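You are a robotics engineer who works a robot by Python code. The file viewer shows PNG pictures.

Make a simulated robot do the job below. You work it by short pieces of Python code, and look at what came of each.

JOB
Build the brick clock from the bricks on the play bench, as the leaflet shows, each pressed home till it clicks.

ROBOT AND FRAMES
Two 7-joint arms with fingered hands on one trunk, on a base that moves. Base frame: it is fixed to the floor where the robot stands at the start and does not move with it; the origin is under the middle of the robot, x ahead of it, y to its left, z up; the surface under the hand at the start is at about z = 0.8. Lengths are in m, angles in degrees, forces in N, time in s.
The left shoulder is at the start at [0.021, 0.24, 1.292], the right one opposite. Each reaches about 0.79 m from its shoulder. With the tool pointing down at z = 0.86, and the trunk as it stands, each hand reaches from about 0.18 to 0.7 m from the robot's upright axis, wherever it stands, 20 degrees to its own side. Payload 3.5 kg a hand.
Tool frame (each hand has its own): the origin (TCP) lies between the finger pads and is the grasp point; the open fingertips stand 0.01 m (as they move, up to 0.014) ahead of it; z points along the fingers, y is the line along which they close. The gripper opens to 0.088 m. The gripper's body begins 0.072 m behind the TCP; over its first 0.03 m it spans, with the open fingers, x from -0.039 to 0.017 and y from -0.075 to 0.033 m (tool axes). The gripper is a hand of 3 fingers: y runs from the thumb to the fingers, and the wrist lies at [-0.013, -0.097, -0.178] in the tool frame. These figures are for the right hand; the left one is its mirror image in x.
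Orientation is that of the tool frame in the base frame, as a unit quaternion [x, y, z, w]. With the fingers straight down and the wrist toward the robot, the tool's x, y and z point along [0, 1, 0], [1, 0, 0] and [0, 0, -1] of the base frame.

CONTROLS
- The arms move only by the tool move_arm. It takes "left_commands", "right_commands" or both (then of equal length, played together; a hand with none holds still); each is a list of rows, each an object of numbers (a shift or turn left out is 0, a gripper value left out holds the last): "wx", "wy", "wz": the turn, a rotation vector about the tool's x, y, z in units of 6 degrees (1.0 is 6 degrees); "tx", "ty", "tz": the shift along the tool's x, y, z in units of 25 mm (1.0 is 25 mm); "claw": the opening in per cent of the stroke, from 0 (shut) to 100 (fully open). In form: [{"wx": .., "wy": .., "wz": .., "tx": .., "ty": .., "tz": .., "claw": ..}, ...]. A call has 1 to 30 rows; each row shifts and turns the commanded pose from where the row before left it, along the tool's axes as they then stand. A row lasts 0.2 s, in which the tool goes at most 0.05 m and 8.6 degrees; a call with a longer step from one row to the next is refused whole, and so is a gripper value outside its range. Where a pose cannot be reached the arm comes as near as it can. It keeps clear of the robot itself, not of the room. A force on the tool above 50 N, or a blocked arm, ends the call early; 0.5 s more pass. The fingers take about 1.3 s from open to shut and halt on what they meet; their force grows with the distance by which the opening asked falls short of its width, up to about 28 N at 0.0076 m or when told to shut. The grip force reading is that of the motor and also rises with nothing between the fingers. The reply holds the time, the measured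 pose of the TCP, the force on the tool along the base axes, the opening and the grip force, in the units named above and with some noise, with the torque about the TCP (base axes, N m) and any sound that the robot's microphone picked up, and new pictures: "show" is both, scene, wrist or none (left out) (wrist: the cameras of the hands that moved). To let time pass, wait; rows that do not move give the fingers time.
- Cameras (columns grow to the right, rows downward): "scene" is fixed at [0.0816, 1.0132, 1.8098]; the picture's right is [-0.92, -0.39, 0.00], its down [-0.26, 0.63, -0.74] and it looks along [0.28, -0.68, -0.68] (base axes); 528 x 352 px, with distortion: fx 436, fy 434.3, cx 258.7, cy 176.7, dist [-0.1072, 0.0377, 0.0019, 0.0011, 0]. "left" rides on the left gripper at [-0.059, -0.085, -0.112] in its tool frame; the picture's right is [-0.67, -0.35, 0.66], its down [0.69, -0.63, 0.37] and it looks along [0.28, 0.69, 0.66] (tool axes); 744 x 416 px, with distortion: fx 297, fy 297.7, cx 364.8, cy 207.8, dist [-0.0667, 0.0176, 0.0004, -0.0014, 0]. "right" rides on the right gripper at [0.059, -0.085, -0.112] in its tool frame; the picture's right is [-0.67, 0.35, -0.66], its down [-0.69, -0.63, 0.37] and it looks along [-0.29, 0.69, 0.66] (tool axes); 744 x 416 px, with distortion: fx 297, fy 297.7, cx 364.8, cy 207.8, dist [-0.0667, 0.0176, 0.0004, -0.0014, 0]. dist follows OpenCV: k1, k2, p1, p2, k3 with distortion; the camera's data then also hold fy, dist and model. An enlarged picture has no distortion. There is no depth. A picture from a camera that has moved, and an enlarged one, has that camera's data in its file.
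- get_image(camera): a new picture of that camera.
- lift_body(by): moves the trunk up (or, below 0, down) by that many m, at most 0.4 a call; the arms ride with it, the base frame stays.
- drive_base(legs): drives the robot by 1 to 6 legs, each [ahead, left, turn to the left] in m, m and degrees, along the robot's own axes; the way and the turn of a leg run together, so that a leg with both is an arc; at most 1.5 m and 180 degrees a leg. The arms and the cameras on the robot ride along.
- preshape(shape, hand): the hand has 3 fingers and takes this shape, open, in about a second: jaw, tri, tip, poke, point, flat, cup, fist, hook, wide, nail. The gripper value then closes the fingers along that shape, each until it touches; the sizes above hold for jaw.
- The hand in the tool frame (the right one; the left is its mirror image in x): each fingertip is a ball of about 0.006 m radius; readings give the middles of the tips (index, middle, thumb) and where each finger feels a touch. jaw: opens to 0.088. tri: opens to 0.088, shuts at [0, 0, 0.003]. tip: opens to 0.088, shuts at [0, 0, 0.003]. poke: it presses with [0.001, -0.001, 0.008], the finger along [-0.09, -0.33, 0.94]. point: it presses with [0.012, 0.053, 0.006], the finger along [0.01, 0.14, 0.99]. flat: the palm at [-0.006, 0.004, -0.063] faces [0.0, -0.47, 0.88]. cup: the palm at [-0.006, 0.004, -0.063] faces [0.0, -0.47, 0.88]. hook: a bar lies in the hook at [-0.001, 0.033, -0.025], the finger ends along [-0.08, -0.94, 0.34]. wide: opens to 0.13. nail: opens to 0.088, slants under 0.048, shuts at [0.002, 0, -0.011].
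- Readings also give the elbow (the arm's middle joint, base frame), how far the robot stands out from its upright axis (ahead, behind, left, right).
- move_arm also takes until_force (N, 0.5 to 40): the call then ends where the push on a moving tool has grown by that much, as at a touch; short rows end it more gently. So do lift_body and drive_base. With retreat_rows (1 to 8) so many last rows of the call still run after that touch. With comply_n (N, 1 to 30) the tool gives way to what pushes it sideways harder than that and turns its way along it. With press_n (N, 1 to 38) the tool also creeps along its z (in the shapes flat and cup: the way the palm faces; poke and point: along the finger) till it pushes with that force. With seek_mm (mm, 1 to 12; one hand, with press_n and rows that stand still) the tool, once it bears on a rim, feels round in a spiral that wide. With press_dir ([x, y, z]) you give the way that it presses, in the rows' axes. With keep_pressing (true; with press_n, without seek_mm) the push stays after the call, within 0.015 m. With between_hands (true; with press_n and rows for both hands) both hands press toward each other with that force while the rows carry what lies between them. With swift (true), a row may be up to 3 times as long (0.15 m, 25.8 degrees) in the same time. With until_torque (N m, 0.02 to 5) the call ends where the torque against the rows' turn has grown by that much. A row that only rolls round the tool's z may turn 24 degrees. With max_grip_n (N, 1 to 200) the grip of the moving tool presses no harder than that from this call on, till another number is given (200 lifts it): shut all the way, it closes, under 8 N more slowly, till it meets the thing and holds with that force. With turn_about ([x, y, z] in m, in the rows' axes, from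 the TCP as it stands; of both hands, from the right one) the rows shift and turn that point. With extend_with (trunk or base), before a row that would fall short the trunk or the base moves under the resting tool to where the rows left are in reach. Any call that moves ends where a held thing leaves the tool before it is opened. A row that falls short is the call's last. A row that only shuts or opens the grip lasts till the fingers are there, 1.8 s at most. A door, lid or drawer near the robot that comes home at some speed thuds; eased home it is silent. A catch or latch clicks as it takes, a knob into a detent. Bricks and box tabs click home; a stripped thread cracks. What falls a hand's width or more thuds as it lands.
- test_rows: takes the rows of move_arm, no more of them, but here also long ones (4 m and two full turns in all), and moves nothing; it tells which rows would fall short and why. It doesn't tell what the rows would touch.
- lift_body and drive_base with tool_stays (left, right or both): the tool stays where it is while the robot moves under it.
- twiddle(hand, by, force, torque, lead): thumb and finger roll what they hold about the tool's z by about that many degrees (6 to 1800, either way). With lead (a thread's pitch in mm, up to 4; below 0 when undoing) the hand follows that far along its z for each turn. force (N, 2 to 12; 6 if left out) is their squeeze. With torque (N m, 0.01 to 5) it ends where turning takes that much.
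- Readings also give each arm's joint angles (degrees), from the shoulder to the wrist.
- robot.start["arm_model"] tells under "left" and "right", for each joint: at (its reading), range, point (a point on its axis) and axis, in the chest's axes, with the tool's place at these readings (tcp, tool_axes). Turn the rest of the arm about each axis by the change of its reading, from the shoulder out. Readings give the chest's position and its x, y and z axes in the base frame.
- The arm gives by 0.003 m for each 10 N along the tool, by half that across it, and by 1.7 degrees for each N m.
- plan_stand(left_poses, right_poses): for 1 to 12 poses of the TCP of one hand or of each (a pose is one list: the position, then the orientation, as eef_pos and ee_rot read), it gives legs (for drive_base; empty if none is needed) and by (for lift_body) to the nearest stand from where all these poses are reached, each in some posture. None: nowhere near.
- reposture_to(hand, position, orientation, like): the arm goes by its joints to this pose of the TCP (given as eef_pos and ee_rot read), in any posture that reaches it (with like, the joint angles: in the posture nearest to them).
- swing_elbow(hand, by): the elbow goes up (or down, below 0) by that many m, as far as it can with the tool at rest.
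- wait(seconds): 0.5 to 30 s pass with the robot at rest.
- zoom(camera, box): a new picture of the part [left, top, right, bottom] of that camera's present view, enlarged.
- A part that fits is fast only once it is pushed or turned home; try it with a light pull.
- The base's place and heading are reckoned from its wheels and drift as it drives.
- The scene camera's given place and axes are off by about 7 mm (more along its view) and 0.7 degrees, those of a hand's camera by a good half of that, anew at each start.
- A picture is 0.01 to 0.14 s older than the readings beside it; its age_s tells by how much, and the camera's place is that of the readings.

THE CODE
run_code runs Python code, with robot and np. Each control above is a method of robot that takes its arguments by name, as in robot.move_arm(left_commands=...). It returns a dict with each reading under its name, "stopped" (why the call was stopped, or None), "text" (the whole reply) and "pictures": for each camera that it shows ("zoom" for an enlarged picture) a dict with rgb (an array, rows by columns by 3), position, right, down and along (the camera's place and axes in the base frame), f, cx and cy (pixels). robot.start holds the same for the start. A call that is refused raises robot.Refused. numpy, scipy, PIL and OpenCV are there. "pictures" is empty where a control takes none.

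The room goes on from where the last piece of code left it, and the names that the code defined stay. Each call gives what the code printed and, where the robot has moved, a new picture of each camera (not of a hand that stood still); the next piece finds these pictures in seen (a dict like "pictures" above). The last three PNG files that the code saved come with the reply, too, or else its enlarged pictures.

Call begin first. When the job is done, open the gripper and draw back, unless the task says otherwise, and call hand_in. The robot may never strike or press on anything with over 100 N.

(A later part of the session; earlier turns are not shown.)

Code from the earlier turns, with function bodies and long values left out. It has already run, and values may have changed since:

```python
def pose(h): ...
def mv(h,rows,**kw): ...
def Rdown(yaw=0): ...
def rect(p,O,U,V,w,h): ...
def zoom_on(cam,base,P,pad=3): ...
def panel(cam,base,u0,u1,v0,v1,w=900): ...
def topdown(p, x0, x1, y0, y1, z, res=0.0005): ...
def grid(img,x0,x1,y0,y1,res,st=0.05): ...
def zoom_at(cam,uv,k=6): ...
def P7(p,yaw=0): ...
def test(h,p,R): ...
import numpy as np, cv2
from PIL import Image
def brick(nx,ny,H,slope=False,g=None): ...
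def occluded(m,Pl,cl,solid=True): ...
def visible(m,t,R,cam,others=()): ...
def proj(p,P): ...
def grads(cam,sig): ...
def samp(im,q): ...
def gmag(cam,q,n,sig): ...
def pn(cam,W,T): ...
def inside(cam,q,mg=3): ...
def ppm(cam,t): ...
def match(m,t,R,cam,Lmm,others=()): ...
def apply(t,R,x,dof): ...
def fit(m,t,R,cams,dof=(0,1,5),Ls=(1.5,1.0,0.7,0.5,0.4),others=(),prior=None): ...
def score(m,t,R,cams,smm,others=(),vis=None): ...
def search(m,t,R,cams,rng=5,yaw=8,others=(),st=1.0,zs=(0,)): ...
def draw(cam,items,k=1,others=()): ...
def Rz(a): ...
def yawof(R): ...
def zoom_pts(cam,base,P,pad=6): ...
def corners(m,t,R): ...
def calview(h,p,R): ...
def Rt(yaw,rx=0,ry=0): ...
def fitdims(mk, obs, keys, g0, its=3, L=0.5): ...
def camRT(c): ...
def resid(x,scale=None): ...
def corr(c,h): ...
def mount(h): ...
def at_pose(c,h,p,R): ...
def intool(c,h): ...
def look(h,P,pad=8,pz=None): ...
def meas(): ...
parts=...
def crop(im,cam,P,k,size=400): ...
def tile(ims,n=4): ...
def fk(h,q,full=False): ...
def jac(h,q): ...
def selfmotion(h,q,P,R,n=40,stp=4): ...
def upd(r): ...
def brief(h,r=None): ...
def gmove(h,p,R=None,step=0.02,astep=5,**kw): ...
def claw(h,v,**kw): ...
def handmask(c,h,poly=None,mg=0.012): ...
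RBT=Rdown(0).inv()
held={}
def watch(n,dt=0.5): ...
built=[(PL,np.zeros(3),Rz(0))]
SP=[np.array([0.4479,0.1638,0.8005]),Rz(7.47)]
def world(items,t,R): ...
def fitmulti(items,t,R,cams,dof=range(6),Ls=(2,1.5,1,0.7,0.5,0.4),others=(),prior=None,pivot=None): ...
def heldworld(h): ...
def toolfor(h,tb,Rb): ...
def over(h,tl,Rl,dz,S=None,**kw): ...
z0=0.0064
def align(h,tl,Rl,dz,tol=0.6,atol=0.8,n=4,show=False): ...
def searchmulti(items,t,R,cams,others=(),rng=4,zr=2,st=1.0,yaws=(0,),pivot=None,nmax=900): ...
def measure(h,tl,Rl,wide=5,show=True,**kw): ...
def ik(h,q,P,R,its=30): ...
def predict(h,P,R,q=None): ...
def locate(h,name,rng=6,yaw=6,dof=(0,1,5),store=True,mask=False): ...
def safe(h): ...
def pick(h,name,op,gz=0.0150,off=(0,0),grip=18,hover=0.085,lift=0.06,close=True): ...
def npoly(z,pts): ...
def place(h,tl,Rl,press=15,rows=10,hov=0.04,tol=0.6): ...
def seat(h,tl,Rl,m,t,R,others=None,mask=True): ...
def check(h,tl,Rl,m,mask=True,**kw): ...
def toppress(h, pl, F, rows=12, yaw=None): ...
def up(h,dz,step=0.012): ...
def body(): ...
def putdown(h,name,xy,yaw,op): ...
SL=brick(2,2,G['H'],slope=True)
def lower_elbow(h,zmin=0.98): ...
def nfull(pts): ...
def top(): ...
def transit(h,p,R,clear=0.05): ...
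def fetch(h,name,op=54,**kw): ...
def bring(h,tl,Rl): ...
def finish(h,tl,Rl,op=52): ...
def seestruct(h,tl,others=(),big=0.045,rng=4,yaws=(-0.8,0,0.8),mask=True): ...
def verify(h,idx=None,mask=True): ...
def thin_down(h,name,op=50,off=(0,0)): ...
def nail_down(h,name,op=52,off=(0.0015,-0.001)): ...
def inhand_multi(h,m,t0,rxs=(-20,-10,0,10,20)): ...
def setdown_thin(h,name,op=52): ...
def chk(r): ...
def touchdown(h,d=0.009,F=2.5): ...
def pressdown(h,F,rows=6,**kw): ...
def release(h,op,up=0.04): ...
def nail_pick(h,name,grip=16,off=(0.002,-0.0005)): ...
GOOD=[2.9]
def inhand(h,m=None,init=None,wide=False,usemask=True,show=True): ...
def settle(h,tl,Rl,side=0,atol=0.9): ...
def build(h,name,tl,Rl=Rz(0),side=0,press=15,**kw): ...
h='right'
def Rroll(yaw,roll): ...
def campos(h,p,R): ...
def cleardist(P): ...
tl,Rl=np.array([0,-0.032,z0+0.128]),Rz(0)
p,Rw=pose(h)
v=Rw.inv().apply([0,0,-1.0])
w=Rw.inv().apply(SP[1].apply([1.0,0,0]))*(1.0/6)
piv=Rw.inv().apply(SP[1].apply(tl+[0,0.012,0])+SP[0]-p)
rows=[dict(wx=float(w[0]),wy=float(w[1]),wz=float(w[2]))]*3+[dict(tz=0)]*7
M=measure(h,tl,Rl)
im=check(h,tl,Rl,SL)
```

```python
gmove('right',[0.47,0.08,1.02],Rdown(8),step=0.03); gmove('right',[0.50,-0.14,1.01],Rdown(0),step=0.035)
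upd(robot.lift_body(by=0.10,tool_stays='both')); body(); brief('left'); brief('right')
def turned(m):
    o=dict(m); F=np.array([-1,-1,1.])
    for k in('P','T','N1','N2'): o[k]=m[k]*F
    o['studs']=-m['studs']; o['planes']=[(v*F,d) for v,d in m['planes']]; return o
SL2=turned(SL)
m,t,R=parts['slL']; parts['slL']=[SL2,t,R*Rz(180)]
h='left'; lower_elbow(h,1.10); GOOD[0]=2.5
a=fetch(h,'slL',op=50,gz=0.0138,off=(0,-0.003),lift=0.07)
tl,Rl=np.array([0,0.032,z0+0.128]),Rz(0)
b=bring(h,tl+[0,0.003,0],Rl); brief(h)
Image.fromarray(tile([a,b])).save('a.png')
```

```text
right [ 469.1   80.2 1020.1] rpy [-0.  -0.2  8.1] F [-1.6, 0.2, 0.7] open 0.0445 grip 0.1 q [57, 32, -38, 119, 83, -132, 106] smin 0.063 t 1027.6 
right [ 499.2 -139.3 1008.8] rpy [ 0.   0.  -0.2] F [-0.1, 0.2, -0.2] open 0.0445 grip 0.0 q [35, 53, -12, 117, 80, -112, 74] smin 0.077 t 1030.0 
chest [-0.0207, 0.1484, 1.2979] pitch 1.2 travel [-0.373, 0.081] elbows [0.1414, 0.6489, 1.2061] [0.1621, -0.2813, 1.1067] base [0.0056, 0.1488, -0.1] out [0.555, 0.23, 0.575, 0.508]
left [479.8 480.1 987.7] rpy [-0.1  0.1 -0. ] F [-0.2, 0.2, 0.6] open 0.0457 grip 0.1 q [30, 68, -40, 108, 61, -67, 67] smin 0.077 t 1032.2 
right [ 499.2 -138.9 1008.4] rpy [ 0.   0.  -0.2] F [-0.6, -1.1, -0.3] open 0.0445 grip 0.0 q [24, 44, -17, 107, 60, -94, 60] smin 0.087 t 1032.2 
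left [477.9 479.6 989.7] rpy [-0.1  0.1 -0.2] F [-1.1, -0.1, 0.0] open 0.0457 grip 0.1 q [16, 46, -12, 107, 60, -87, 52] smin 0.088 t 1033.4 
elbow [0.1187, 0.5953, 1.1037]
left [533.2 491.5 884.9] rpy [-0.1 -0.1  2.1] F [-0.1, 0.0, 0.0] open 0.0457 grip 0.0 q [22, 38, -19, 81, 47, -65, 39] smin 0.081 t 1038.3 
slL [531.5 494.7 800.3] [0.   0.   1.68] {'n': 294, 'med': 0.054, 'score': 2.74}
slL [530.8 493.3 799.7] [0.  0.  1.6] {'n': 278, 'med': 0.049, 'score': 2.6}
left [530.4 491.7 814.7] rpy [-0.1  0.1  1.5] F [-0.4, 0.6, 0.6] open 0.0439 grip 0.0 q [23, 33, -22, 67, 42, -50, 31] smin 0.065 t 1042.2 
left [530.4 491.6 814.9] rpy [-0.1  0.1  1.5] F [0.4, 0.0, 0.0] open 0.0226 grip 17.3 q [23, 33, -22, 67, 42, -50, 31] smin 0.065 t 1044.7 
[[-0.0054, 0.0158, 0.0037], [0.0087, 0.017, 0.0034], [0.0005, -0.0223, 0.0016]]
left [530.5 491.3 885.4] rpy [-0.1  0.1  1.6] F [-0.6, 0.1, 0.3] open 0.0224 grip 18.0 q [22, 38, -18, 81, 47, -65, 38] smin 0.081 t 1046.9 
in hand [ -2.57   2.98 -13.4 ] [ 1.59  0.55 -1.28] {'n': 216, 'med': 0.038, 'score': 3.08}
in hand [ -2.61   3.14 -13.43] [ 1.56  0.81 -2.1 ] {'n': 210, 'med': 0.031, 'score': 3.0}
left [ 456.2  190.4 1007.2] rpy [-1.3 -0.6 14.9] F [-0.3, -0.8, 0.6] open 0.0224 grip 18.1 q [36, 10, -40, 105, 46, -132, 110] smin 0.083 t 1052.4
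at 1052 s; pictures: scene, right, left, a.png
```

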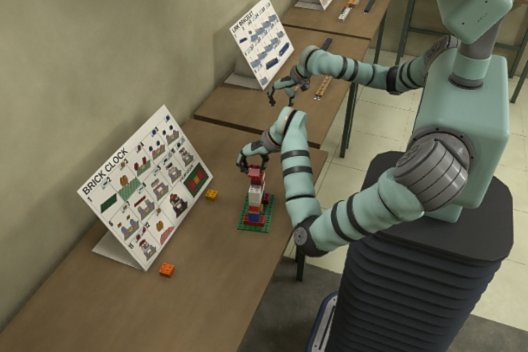

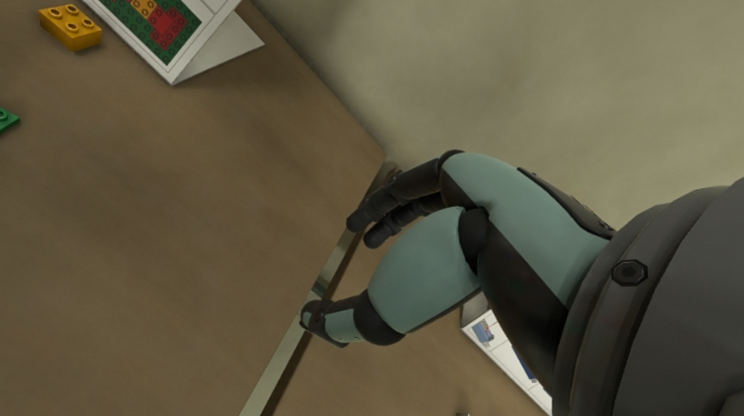

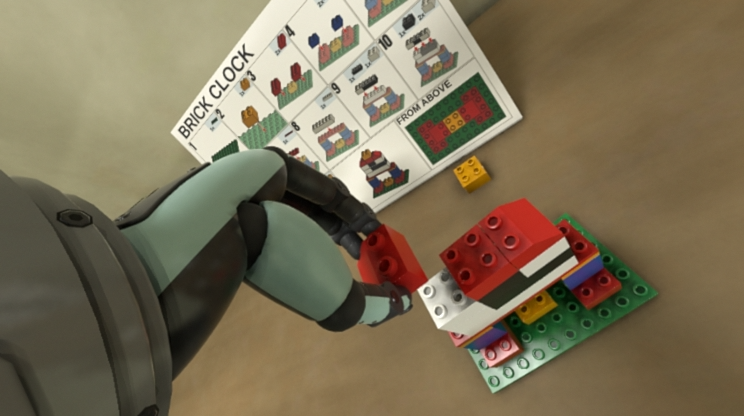

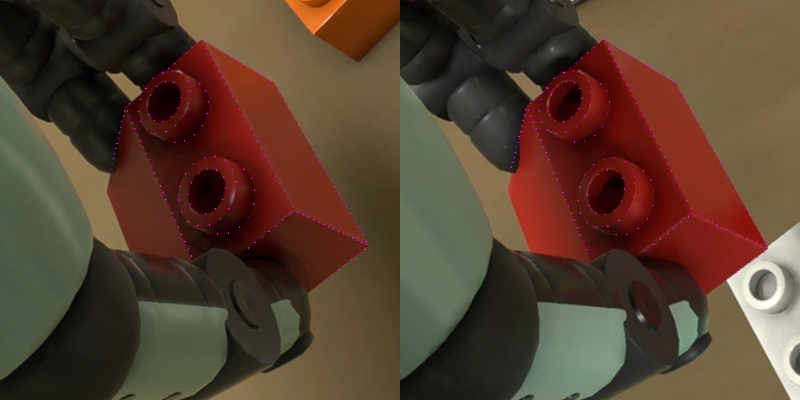

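```python
_fit=fit
ZP=[0.1]
def inhand(h,m=None,init=None,wide=False,usemask=True,show=True):
    m=m or held[h][0]; t0,R0=init or held[h][1:]
    c=look(h,corners(m,t0,R0),14,pz=(np.zeros(3),Rdown(0)))
    if usemask: handmask(c,h)
    p,Rw=pose(h); Q=(Rw*RBT).inv()
    oth=[(mm,Q.apply(tt-p),Q*RR) for mm,tt,RR in world(built[-4:],*SP)]
    oth=[o for o in oth if np.linalg.norm(o[1]-t0)<0.07 and o[1][2]+o[0]['H']>t0[2]+0.006]
    zp=ZP[0] if oth else 0.1
    t,R=t0,R0
    if wide: t,R=search(m,t,R,[c],rng=3,yaw=wide,zs=(0,) if zp>0.5 else (-2,0,2),others=oth)
    t,R,info=fit(m,t,R,[c],dof=range(6),Ls=(2,1.5,1,0.7,0.5,0.4,0.3),prior=np.array([.1,.1,zp,.1,.1,.1]),others=oth)
    held[h]=[m,t,R]
    if show or info['score']<GOOD[0]: print('in hand',(t*1e3).round(2),R.as_euler('xyz',degrees=True).round(2),info)
    return crop(draw(c,[(m,t,R)],2,others=oth),c,corners(m,t,R),2)
ZP[0]=1.5
M=settle(h,tl,Rl,side=1)
ZP[0]=0.1
r=pressdown(h,17,10); M=measure(h,tl,Rl)
Image.fromarray(M['im2']).save('a.png')
```

```text
left [457.5 191.4 981.9] rpy [-1.7 -0.6 15.4] F [0.6, -0.2, -0.3] open 0.0222 grip 17.9 q [35, 13, -43, 103, 43, -125, 110] smin 0.088 t 1054.1 
  OFFSET [ 1.48  0.97 31.88] [-0.74  0.47  0.29]
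  OFFSET [ 0.45  2.46 24.23] [-0.19  0.16  0.48]
  OFFSET [-0.3   3.37  7.4 ] [ 0.32 -0.1   0.18]
  OFFSET [0.48 0.13 6.52] [ 0.53 -0.12 -0.37]
   >> stopped in row 6 (left hand): the force on the tool changed by as much as was asked; the commanded pose now lies on the row's line, as far along as the tool got
  OFFSET [-0.21  0.13  3.6 ] [ 1.24 -0.18  0.38]
   >> heard: click
left [457.  190.1 947.2] rpy [-1.  -1.5 14.4] F [-0.1, 2.9, 17.2] open 0.0224 grip 18.2 q [35, 14, -48, 99, 38, -116, 109] smin 0.094 t 1060.7 
in hand [ -2.17   2.81 -11.99] [ 0.93  1.13 -1.27] {'n': 157, 'med': 0.042, 'score': 2.96}
struct [461.7 160.4 801. ] [-0.16  0.03 12.87] {'n': 6740, 'med': 0.099}
  OFFSET [ 0.04  0.17 -0.16] [ 0.11 -0.42  0.23]
at 1061 s; pictures: scene, left, a.png
```

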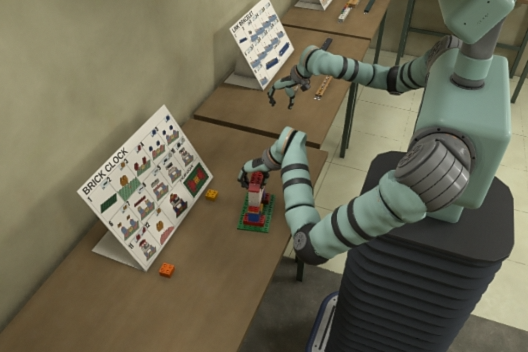

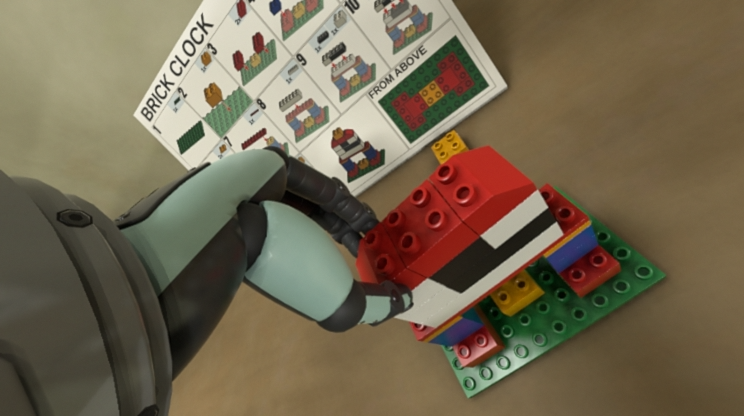

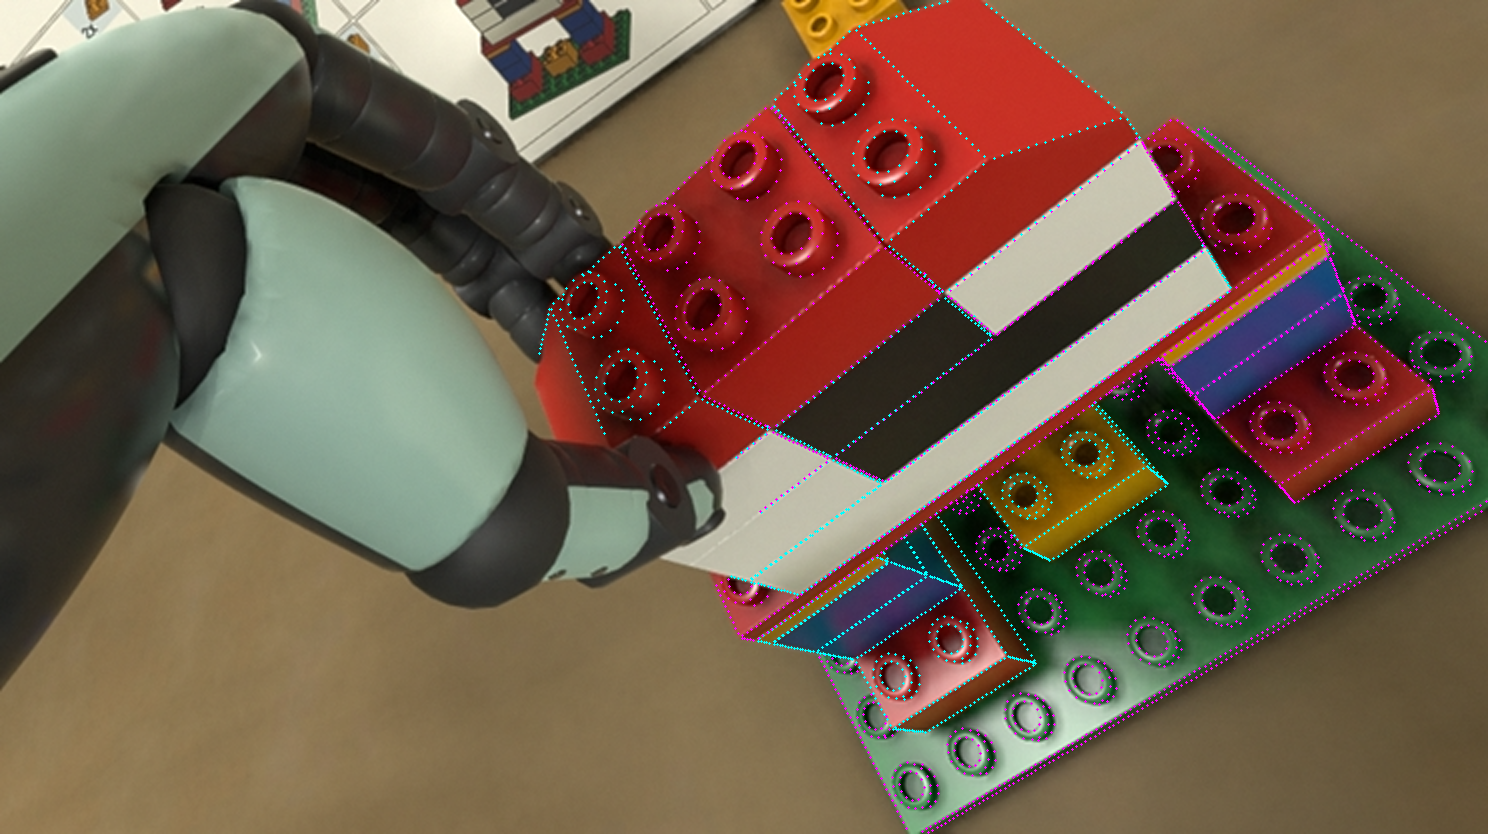

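```python
im=finish(h,tl,Rl)
gmove('left',[0.47,0.32,1.01],Rdown(5),step=0.03); gmove('left',[0.52,0.52,0.96],Rdown(0),step=0.035)
upd(robot.swing_elbow(hand='left',by=-0.05)); brief('left')
gmove('right',[0.58,-0.10,0.96],Rdown(20),step=0.03)
upd(robot.lift_body(by=-0.24,tool_stays='both')); body(); brief('left'); brief('right')
h='right'; m,t,R=parts['y1']; print(t,yawof(R))
gmove(h,[0.60,-0.05,0.96],Rdown(90),step=0.03,astep=6); body()
q=None
for P in ([0.61,0.05,0.95],t+[0,0,0.13],t+[0,0,0.06],t+[0,0,0.016]):
    P=np.array(P); q=predict(h,P,Rdown(94),q); pts=fk(h,q,True)[2]
    print('   camera %.3f'%cleardist(campos(h,P,Rdown(94))),'forearm axis %.3f'%min(cleardist(pts[3]+(pts[5]-pts[3])*s) for s in np.linspace(0,1,11)),'wrist %.3f'%cleardist(pts[6]),'elbow',pts[3].round(3),'wrist',pts[5].round(3))
```

```text
eased [-0.17, 2.03, 17.37] [1.3, 0.9, 5.7]
left [456.4 189.9 947.8] rpy [-0.7 -1.1 14.5] F [-0.2, -0.6, 0.4] open 0.0453 grip 0.2 q [35, 14, -48, 99, 38, -117, 109] smin 0.094 t 1064.7 
left [ 455.2  189.1 1001.8] rpy [-0.7 -1.1 14.5] F [0.5, 0.0, -0.3] open 0.0453 grip 0.1 q [37, 12, -42, 105, 46, -130, 111] smin 0.083 t 1067.5 
struct [460.4 159.6 800.4] [-0.    0.1  13.01] {'n': 6885, 'med': 0.112}
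SEAT [ 0.14  0.16 -0.62] [ 0.19 -0.13  0.76] {'n': 227, 'med': 0.058, 'score': 3.03}
left [ 471.1  319.4 1008.7] rpy [-0.1 -0.2  4.9] F [0.1, 0.4, 0.4] open 0.0453 grip 0.1 q [31, 35, -33, 114, 55, -111, 89] smin 0.077 t 1069.0 
left [518.9 522.6 961. ] rpy [-0.3 -0.2  0.2] F [-0.8, -0.4, 0.3] open 0.0453 grip 0.1 q [24, 54, -24, 91, 62, -68, 44] smin 0.079 t 1071.5 
left [519.  522.1 961.3] rpy [-0.2  0.2  0.1] F [0.3, 0.3, 0.2] open 0.0453 grip 0.1 q [20, 42, -8, 91, 59, -79, 36] smin 0.092 t 1072.4 
right [ 578.7 -100.   960.5] rpy [-0.1  0.1 20.2] F [-0.6, 0.0, -0.8] open 0.0445 grip 0.1 q [36, 36, -24, 78, 64, -73, 23] smin 0.082 t 1074.0 
chest [0.0564, 0.148, 1.0467] pitch 15.8 travel [-0.133, 0.321] elbows [0.2165, 0.6604, 0.9799] [0.3141, -0.3021, 0.9775] base [0.0056, 0.1488, -0.1] out [0.637, 0.236, 0.588, 0.531]
left [518.8 521.2 961.6] rpy [-0.1 -0.1  0.1] F [-0.3, -0.4, 0.0] open 0.0453 grip 0.1 q [40, 74, 8, 116, 106, -115, 70] smin 0.078 t 1078.2 
right [579.7 -99.6 962.1] rpy [-0.2 -0.1 20. ] F [0.0, -0.7, -0.3] open 0.0445 grip 0.0 q [64, 61, -14, 108, 102, -112, 60] smin 0.088 t 1078.2 
[0.6217 0.1569 0.8003] 3.843646558842844
right [599.6 -48.2 956.2] rpy [ 0.   0.  90.2] F [0.0, 0.1, -0.4] open 0.0445 grip 0.1 q [78, 46, -17, 73, 140, -132, -3] smin 0.081 t 1081.1 
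chest [0.0576, 0.1492, 1.0477] pitch 15.9 travel [-0.133, 0.321] elbows [0.2165, 0.6604, 0.9799] [0.3767, -0.2288, 0.9904] base [0.0056, 0.1488, -0.2] out [0.661, 0.236, 0.589, 0.45]
predict [  84.   33.  -20.   68.  130. -128.   -4.] smin 0.081 err 0.0000
   camera 0.218 forearm axis 0.240 wrist 0.229 elbow [ 0.406 -0.156  0.986] wrist [ 0.629 -0.046  1.128]
predict [  90.   18.  -21.   56.  114. -118.   -9.] smin 0.068 err 0.0000
   camera 0.142 forearm axis 0.158 wrist 0.187 elbow [ 0.415 -0.073  0.991] wrist [0.641 0.061 1.108]
predict [  82.   16.  -21.   57.  107. -112.  -17.] smin 0.069 err 0.0000
   camera 0.105 forearm axis 0.132 wrist 0.158 elbow [ 0.404 -0.074  0.949] wrist [0.641 0.061 1.038]
predict [  78.   14.  -21.   55.  102. -108.  -23.] smin 0.067 err 0.0000
   camera 0.101 forearm axis 0.123 wrist 0.154 elbow [ 0.395 -0.072  0.928] wrist [0.641 0.061 0.994]
at 1081 s; pictures: scene, right, left, 1612_zoom.png, 1613_zoom.png, 1614_zoom.png
```

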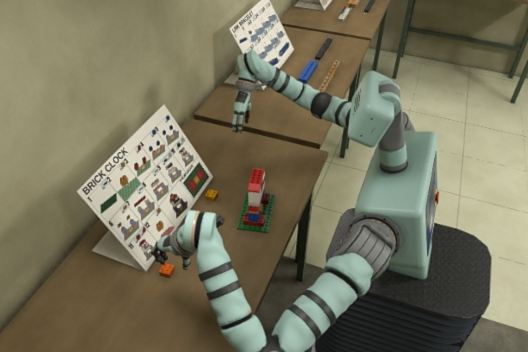

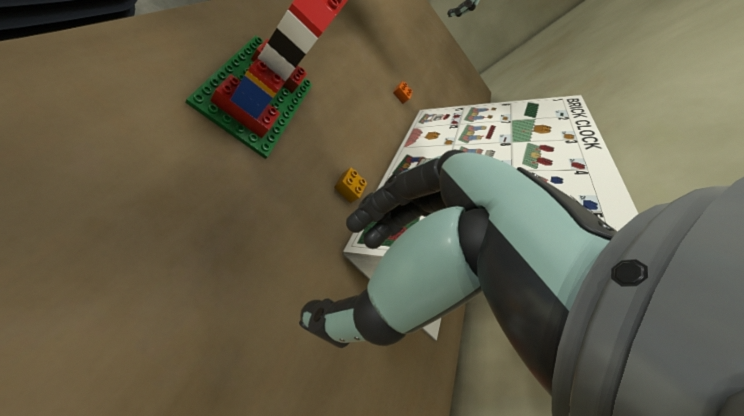

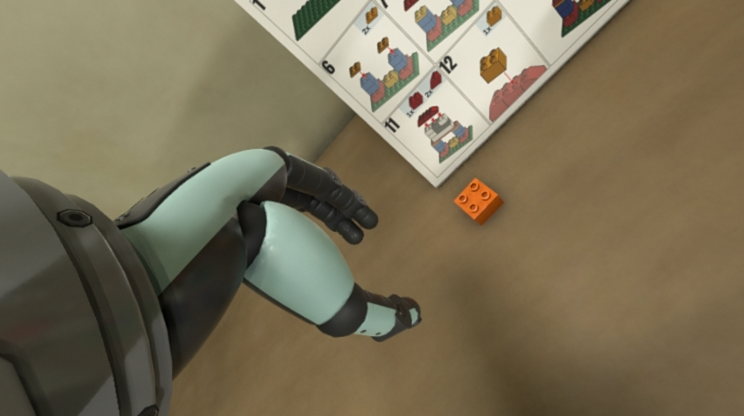

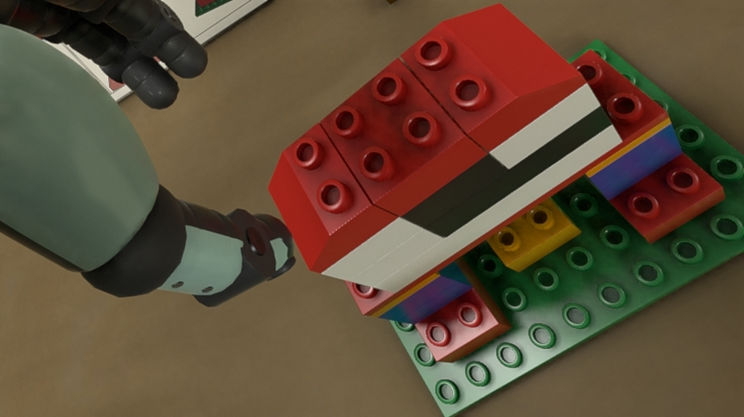

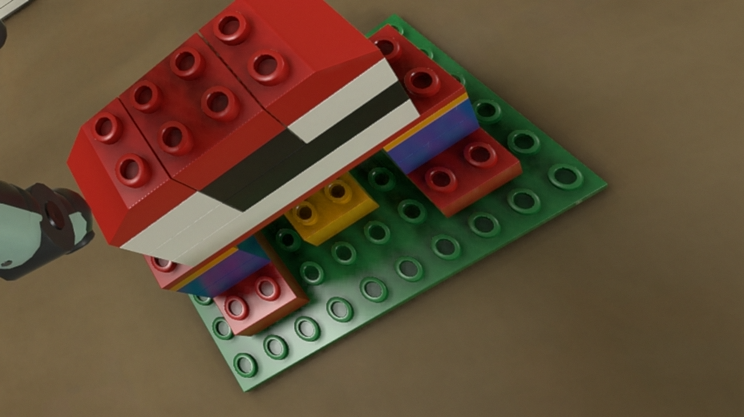

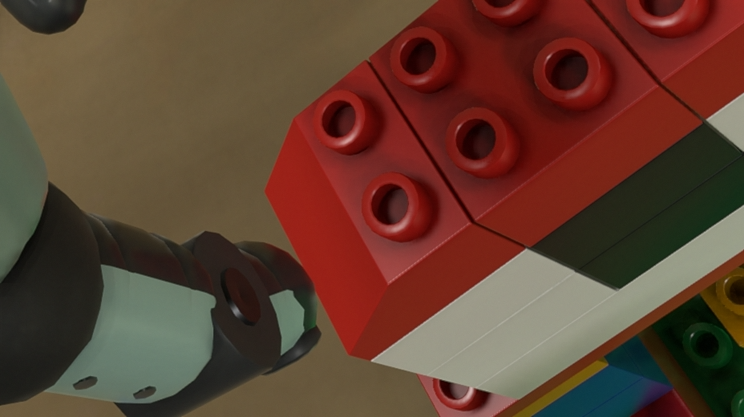

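```python
import inspect
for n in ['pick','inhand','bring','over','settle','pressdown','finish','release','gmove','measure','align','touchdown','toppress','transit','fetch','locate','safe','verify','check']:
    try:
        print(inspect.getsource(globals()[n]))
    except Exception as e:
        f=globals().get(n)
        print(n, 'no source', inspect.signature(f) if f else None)
print(parts['y1'][1:], SP)
print(brief() if 'brief' in globals() else '')
```

```text
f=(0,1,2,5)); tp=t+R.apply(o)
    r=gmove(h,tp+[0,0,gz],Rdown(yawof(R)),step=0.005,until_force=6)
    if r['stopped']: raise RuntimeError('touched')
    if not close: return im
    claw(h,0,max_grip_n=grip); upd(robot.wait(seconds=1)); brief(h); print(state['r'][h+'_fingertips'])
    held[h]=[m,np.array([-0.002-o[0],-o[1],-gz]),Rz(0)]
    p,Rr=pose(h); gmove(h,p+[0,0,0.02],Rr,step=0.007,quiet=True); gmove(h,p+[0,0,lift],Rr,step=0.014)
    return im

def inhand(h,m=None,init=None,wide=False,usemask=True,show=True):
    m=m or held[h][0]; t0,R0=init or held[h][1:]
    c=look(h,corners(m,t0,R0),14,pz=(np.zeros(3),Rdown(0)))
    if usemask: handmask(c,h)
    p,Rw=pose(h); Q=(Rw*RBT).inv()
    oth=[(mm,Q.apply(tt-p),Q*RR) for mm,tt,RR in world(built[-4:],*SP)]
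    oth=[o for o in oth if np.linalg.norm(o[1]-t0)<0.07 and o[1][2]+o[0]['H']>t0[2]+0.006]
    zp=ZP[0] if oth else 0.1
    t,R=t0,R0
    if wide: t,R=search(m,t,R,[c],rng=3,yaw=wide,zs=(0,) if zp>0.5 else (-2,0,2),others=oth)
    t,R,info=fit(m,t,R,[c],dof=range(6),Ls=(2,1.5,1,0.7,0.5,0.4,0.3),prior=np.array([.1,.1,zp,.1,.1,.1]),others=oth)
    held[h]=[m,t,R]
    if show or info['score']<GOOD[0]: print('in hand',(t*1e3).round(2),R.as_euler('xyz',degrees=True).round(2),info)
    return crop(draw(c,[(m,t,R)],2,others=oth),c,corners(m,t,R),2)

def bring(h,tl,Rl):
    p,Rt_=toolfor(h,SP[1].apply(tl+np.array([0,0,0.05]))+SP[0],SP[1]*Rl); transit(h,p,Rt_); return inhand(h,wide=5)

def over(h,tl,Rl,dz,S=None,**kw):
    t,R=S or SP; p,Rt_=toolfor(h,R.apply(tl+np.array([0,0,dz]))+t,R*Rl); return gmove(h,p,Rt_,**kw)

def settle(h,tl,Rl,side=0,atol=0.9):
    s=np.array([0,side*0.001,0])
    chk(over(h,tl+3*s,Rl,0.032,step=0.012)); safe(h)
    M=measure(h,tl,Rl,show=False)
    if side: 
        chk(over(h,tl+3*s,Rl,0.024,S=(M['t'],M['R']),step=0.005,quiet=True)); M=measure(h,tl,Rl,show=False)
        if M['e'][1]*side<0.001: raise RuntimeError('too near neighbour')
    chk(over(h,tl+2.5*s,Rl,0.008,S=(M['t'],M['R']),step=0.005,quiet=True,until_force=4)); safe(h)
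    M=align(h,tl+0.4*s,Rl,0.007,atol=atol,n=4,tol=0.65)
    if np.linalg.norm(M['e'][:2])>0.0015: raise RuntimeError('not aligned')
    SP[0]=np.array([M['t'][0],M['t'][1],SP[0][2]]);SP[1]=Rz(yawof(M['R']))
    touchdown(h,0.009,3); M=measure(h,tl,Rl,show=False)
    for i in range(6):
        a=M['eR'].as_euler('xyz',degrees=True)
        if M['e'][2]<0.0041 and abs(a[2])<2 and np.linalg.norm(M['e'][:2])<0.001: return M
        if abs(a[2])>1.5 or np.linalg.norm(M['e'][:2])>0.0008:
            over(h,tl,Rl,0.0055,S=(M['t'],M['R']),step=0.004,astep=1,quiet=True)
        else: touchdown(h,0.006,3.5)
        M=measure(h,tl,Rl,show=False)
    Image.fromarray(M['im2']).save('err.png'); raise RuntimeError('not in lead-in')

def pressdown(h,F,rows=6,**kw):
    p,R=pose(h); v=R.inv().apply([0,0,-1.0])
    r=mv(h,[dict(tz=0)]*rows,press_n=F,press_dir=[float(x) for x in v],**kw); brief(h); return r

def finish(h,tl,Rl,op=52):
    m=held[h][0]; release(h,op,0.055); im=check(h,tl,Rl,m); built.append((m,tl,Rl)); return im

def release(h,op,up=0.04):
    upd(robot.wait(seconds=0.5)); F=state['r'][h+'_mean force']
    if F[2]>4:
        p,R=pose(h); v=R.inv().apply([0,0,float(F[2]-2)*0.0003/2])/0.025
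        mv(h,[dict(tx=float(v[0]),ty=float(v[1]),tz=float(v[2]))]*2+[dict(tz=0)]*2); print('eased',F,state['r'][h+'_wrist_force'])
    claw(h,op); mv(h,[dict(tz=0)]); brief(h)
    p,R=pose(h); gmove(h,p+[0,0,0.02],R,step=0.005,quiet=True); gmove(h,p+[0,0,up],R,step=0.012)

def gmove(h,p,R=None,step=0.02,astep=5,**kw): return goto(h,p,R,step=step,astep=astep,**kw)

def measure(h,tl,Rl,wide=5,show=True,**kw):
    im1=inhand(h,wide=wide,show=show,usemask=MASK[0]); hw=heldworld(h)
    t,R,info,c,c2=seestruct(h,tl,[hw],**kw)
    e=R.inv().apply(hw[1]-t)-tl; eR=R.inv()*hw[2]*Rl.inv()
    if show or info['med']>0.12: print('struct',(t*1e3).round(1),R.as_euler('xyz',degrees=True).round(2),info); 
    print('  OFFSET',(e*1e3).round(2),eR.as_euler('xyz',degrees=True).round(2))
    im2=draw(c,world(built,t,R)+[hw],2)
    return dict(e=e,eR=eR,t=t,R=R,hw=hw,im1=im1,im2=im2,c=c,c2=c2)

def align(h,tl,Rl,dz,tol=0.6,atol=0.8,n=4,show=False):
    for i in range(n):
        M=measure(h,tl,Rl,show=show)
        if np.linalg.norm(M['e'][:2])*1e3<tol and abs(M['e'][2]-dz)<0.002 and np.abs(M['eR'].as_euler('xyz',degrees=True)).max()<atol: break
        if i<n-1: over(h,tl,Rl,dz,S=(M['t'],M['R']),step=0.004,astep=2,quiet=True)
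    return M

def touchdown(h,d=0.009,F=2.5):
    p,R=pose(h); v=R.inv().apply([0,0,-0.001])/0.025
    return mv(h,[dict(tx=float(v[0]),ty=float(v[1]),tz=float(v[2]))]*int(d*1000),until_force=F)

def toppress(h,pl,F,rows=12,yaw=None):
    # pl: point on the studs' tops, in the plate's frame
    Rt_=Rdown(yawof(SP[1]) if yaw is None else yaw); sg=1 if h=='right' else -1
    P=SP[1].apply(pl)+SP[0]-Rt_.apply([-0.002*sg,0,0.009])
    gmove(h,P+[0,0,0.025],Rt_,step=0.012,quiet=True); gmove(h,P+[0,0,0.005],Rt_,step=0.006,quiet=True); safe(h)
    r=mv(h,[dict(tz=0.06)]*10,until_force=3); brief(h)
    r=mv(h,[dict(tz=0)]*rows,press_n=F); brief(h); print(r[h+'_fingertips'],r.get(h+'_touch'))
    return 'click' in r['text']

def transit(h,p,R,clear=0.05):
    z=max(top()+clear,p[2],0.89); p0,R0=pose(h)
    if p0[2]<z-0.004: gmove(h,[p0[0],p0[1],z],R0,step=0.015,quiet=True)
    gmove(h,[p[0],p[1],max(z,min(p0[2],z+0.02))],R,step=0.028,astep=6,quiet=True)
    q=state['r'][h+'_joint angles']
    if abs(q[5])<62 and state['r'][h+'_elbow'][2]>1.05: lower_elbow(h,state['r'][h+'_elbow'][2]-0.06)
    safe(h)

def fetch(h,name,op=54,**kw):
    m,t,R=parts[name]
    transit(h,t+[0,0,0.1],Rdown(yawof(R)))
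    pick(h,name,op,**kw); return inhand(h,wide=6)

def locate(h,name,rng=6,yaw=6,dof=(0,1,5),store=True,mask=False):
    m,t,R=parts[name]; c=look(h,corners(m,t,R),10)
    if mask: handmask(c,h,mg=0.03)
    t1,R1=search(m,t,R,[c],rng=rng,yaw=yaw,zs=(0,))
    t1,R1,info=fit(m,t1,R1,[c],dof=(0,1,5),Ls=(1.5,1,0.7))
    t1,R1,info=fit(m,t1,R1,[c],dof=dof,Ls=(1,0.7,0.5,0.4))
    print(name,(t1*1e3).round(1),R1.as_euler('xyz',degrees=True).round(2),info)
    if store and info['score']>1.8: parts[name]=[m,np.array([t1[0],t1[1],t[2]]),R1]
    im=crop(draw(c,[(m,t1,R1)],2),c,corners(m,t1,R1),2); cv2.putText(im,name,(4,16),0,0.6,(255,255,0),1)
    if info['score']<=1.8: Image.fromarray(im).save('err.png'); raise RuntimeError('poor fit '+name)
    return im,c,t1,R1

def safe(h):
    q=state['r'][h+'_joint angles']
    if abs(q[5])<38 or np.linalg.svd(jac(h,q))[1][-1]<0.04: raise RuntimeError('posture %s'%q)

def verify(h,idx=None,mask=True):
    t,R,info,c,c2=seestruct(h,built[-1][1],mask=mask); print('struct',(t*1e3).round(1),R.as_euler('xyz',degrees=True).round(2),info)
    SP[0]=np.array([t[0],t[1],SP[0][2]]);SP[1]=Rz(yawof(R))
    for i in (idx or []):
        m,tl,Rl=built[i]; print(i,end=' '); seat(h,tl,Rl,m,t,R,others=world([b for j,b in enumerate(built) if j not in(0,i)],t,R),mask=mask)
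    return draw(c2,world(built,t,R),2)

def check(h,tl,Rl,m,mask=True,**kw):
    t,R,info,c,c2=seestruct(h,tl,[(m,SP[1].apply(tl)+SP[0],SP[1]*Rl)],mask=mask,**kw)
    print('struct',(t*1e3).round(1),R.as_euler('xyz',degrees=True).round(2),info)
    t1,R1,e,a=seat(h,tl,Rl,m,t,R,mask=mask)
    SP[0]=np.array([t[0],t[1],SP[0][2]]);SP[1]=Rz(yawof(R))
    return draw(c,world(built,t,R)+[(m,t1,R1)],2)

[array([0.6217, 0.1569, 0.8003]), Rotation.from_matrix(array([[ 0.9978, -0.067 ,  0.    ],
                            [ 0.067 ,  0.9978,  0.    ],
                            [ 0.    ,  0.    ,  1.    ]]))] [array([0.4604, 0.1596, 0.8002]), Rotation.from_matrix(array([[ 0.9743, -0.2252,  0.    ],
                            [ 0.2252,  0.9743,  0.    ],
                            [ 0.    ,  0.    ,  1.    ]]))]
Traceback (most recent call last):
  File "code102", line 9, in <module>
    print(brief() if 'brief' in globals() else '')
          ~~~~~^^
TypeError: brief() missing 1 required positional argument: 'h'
at 1081 s; pictures: none, as the robot has not moved
```

```python
brief('right')
r=robot.get_image(camera='scene'); Image.fromarray(r['pictures']['scene']['rgb']).resize((1056,704)).save('s.png')
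```

```text
right [599.6 -48.2 956.2] rpy [ 0.   0.  90.2] F [0.0, 0.1, -0.4] open 0.0445 grip 0.1 q [78, 46, -17, 73, 140, -132, -3] smin 0.081 t 1081.1
at 1081 s; pictures: s.png
```

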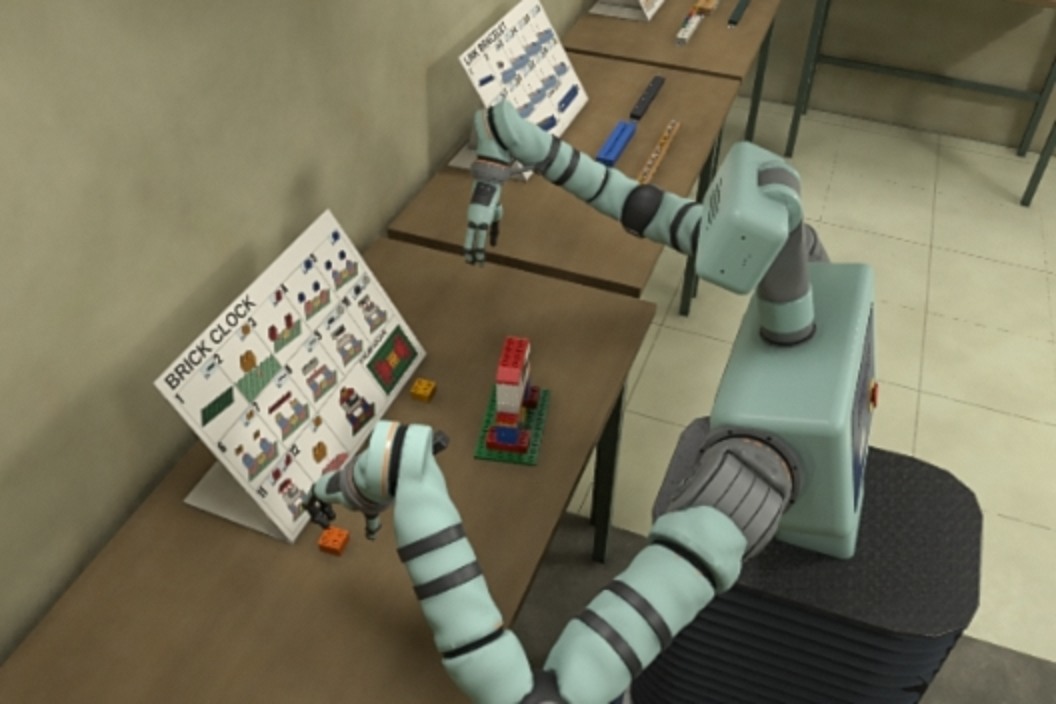

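```python
h='right'
m,t,R=parts['y1']; parts['y1']=[m,t,R*Rz(90)]
print(yawof(parts['y1'][2]))
chk(gmove(h,[0.612,0.05,0.95],Rdown(93),step=0.015,until_force=8)); safe(h)
chk(gmove(h,t+[0,0,0.13],Rdown(yawof(parts['y1'][2])),step=0.012,until_force=8)); safe(h)
im,c,t1,R1=locate(h,'y1',rng=8,yaw=8)
Image.fromarray(im).save('a.png')
```

```text
93.84364655884282
right [614.   48.9 952.4] rpy [ 0.3 -0.  92.6] F [0.8, 0.3, -0.1] open 0.0445 grip 0.2 q [84, 33, -20, 68, 130, -128, -3] smin 0.081 t 1086.1 
right [620.9 156.3 930. ] rpy [ 0.1 -0.1 94.4] F [0.8, 0.9, -0.1] open 0.0445 grip 0.0 q [89, 19, -22, 57, 116, -118, -9] smin 0.070 t 1091.0 
y1 [623.8 156.7 800.3] [ 0.    0.   93.94] {'n': 342, 'med': 0.04, 'score': 3.2}
at 1091 s; pictures: scene, right, a.png
```

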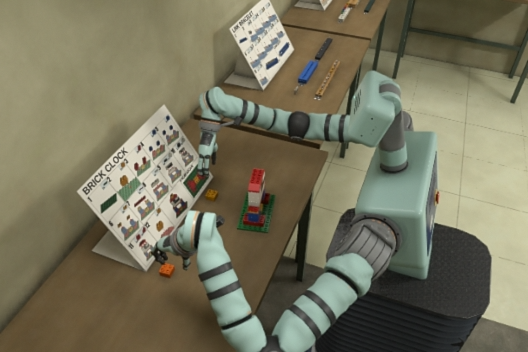

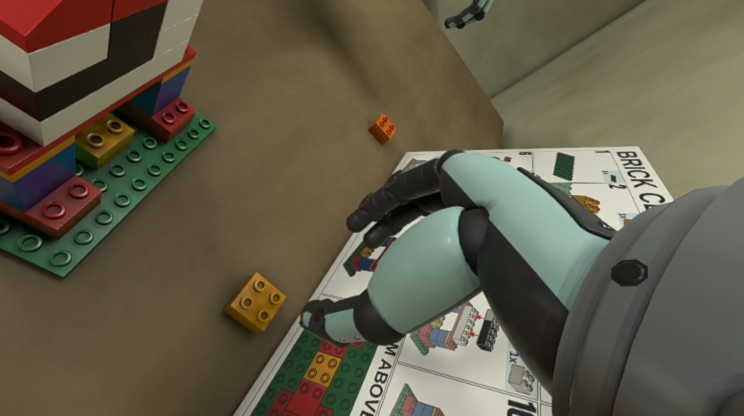

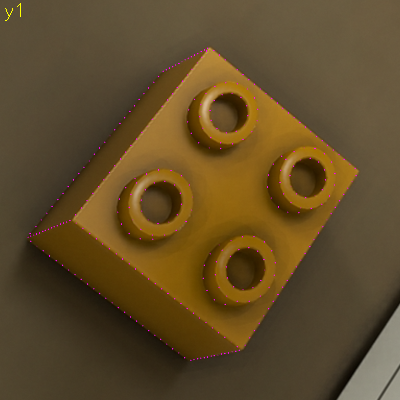

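```python
im=pick('right','y1',52,gz=0.016,lift=0.09)
im2=inhand(h,wide=6)
Image.fromarray(im).save('a.png'); Image.fromarray(im2).save('b.png')
```

```text
right [622.7 156.8 884.1] rpy [-0.3  0.2 93.8] F [-0.2, 0.8, -0.5] open 0.0445 grip 0.1 q [84, 17, -21, 58, 109, -114, -13] smin 0.071 t 1092.3 
y1 [622.7 156.4 799.5] [ 0.    0.   93.86] {'n': 341, 'med': 0.037, 'score': 3.19}
y1 [622.3 157.2 800. ] [ 0.    0.   93.67] {'n': 307, 'med': 0.045, 'score': 2.68}
right [621.8 155.5 814.8] rpy [ 0.5 -0.  93.8] F [0.5, -0.3, -0.6] open 0.0445 grip 0.0 q [78, 15, -21, 56, 103, -108, -22] smin 0.067 t 1096.0 
right [621.8 155.7 815.2] rpy [ 0.5 -0.  93.8] F [-0.2, 0.3, -0.1] open 0.0231 grip 17.9 q [79, 15, -21, 56, 103, -108, -22] smin 0.067 t 1098.7 
[[0.005, 0.0165, 0.0029], [-0.009, 0.018, 0.003], [0.0002, -0.0208, 0.0031]]
right [620.  155.6 905.4] rpy [ 0.5 -0.  93.8] F [0.8, -0.3, 0.2] open 0.0231 grip 18.2 q [87, 18, -22, 58, 113, -116, -11] smin 0.071 t 1101.0 
in hand [ -1.87   0.19 -15.9 ] [-0.79  0.02  1.08] {'n': 226, 'med': 0.039, 'score': 3.09}
at 1101 s; pictures: scene, right, a.png, b.png
```

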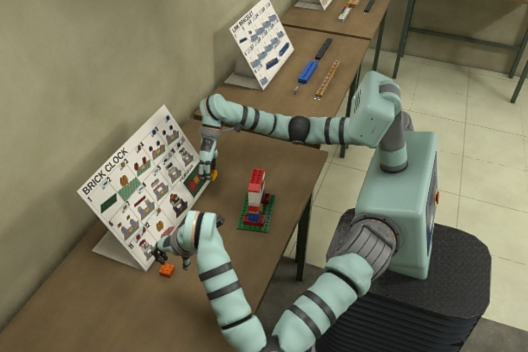

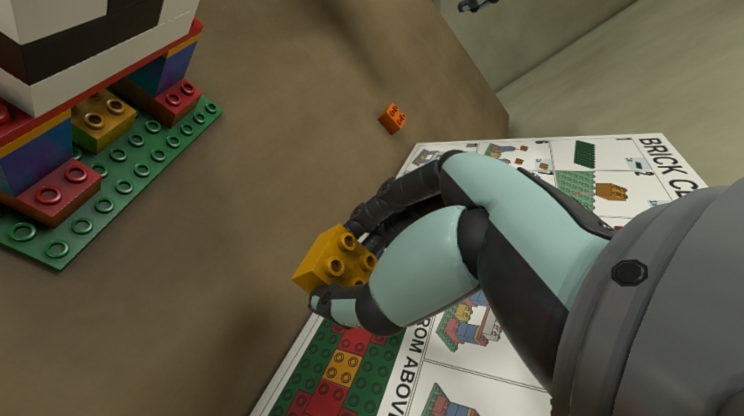

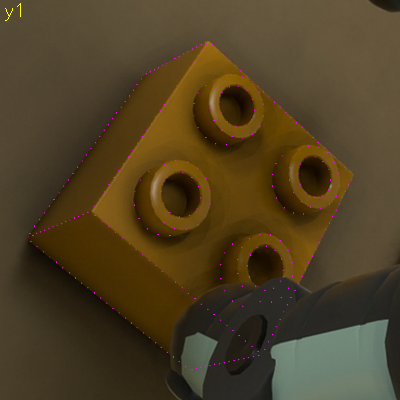

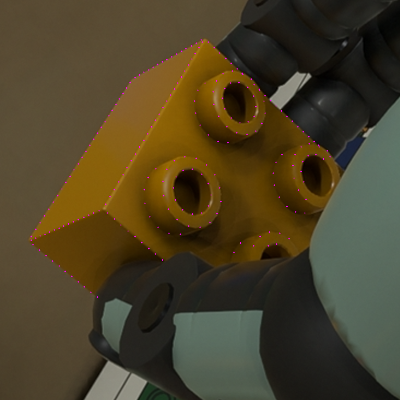

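```python
chk(gmove(h,[0.615,0.13,0.95],Rdown(93.8),step=0.012,until_force=8)); safe(h)
chk(gmove(h,[0.59,-0.05,0.97],Rdown(90),step=0.018)); safe(h)
body()
```

```text
right [615.7 129.4 951.8] rpy [-0.1 -0.1 93.8] F [0.1, 0.1, -0.1] open 0.0232 grip 18.0 q [89, 23, -22, 62, 121, -122, -5] smin 0.075 t 1103.6 
right [591.7 -50.4 968.1] rpy [ 0.2  0.1 90.1] F [-0.7, 0.4, 0.4] open 0.0227 grip 18.3 q [78, 47, -17, 75, 142, -132, 0] smin 0.081 t 1106.3 
chest [0.0552, 0.1482, 1.0493] pitch 15.7 travel [-0.133, 0.321] elbows [0.2138, 0.6601, 0.9779] [0.375, -0.2312, 0.9952] base [0.0056, 0.1488, -0.1] out [0.654, 0.236, 0.588, 0.455]
at 1106 s; pictures: scene, right
```

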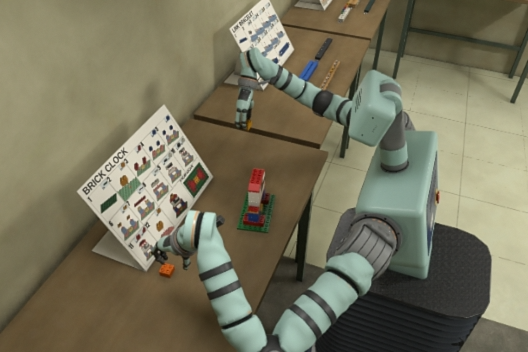

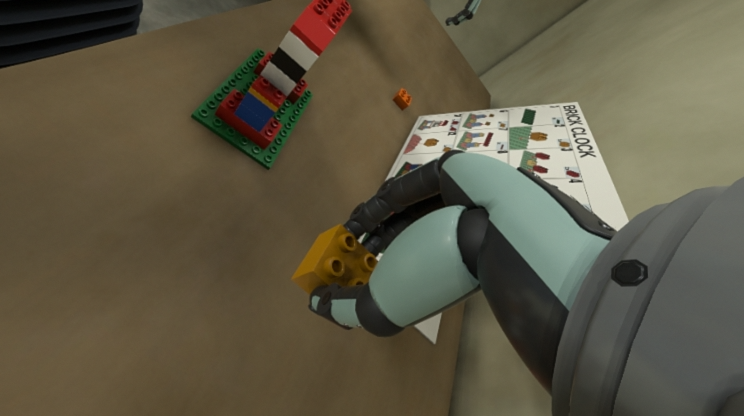

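```python
r=upd(robot.lift_body(by=0.14,tool_stays='both')); print(r['stopped']); brief('right'); brief('left'); body()
tl=np.array([0,0,z0+0.1472]); Rl=Rz(0)
q=predict(h,[0.54,-0.05,1.02],Rdown(50))
q=predict(h,[0.48,-0.03,1.02],Rdown(13),q)
q=predict(h,[0.46,0.16,1.02],Rdown(13),q)
q=predict(h,[0.46,0.16,0.97],Rdown(13),q)
print(held[h][1:], top())
```

```text
None
right [591.7 -49.9 968.5] rpy [ 0.   0.3 90.2] F [0.1, 0.2, -0.1] open 0.0232 grip 17.6 q [62, 29, -11, 54, 113, -122, -30] smin 0.066 t 1109.1 
left [519.5 522.9 958.6] rpy [-0.2  0.2  0.2] F [0.7, -1.1, 0.0] open 0.0453 grip 0.1 q [26, 50, -1, 105, 73, -99, 49] smin 0.090 t 1109.1 
chest [0.0022, 0.1481, 1.1964] pitch 5.3 travel [-0.273, 0.181] elbows [0.1641, 0.6038, 1.0225] [0.3234, -0.1737, 1.0842] base [0.0056, 0.1488, -0.1] out [0.66, 0.23, 0.533, 0.391]
predict [  47.   39.  -11.   97.   99. -109.   20.] smin 0.102 err 0.0000
predict [  43.   44.  -22.  122.   84. -119.   79.] smin 0.073 err 0.0000
predict [  62.   21.  -44.  112.   79. -132.  107.] smin 0.066 err 0.0000
predict [  56.   20.  -47.  111.   68. -123.  100.] smin 0.072 err 0.0000
[array([-0.0019,  0.0002, -0.0159]), Rotation.from_matrix(array([[ 0.9998, -0.0189,  0.    ],
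                            [ 0.0189,  0.9997,  0.0138],
                            [-0.0003, -0.0138,  0.9999]]))] 0.9584476398974613
at 1109 s; pictures: scene
```

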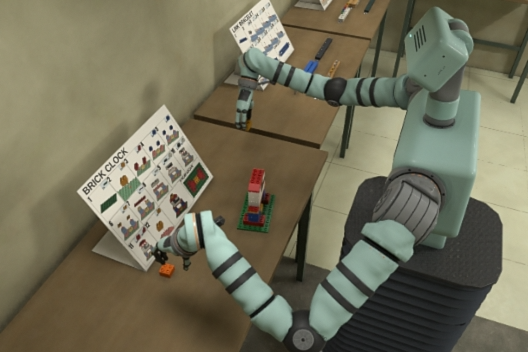

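```python
print([j['range'] for j in robot.start['arm_model']['right']['joints']] if 'joints' in robot.start['arm_model']['right'] else robot.start['arm_model']['right'])
chk(gmove(h,[0.54,-0.05,1.025],Rdown(50),step=0.015,astep=5)); safe(h)
chk(gmove(h,[0.48,-0.01,1.025],Rdown(13),step=0.015,astep=5)); safe(h); body()
```

```text
{'at': [37.55, 5.04, 7.14, 109.2, 53.38, -137.04, 55.56], 'range': [[-66.0, 170.0], [-23.0, 147.0], [-147.0, 147.0], [2.0, 144.0], [-164.0, 164.0], [-164.0, 164.0], [-172.0, 172.0]], 'point': [[0.0377, -0.173, 0.0012], [0.0498, -0.2391, 0.0051], [0.1037, -0.2417, -0.0673], [0.2528, -0.2459, -0.219], [0.328, -0.2405, -0.1597], [0.4369, -0.2283, 0.0008], [0.4711, -0.2283, -0.0423]], 'axis': [[-0.0005, -0.9553, 0.2955], [-0.7917, -0.1801, -0.5837], [0.5973, -0.028, -0.8015], [0.0286, -0.998, 0.0562], [0.5605, 0.0626, 0.8258], [0.8704, -0.4897, 0.052], [0.6215, -0.0001, -0.7835]], 'slides': [False, False, False, False, False, False, False], 'tcp': [0.5382, -0.2156, -0.1746], 'tool_axes': [[0.0, 1.0, -0.0001], [0.9997, 0.0, 0.0248], [0.0248, -0.0001, -0.9997]]}
right [ 540.2  -50.7 1027.7] rpy [-0.  -0.3 50. ] F [0.3, -0.2, -0.7] open 0.0232 grip 18.5 q [47, 40, -11, 97, 100, -109, 21] smin 0.102 t 1111.4 
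right [ 479.4   -9.  1023.9] rpy [ 0.   0.  12.9] F [0.4, -0.3, 0.5] open 0.0232 grip 17.6 q [46, 42, -24, 122, 84, -122, 84] smin 0.071 t 1113.3 
chest [0.0015, 0.1483, 1.1973] pitch 5.2 travel [-0.273, 0.181] elbows [0.1659, 0.606, 1.0269] [0.2609, -0.2524, 1.0481] base [0.0056, 0.1488, -0.2] out [0.575, 0.23, 0.533, 0.475]
at 1113 s; pictures: scene, right
```

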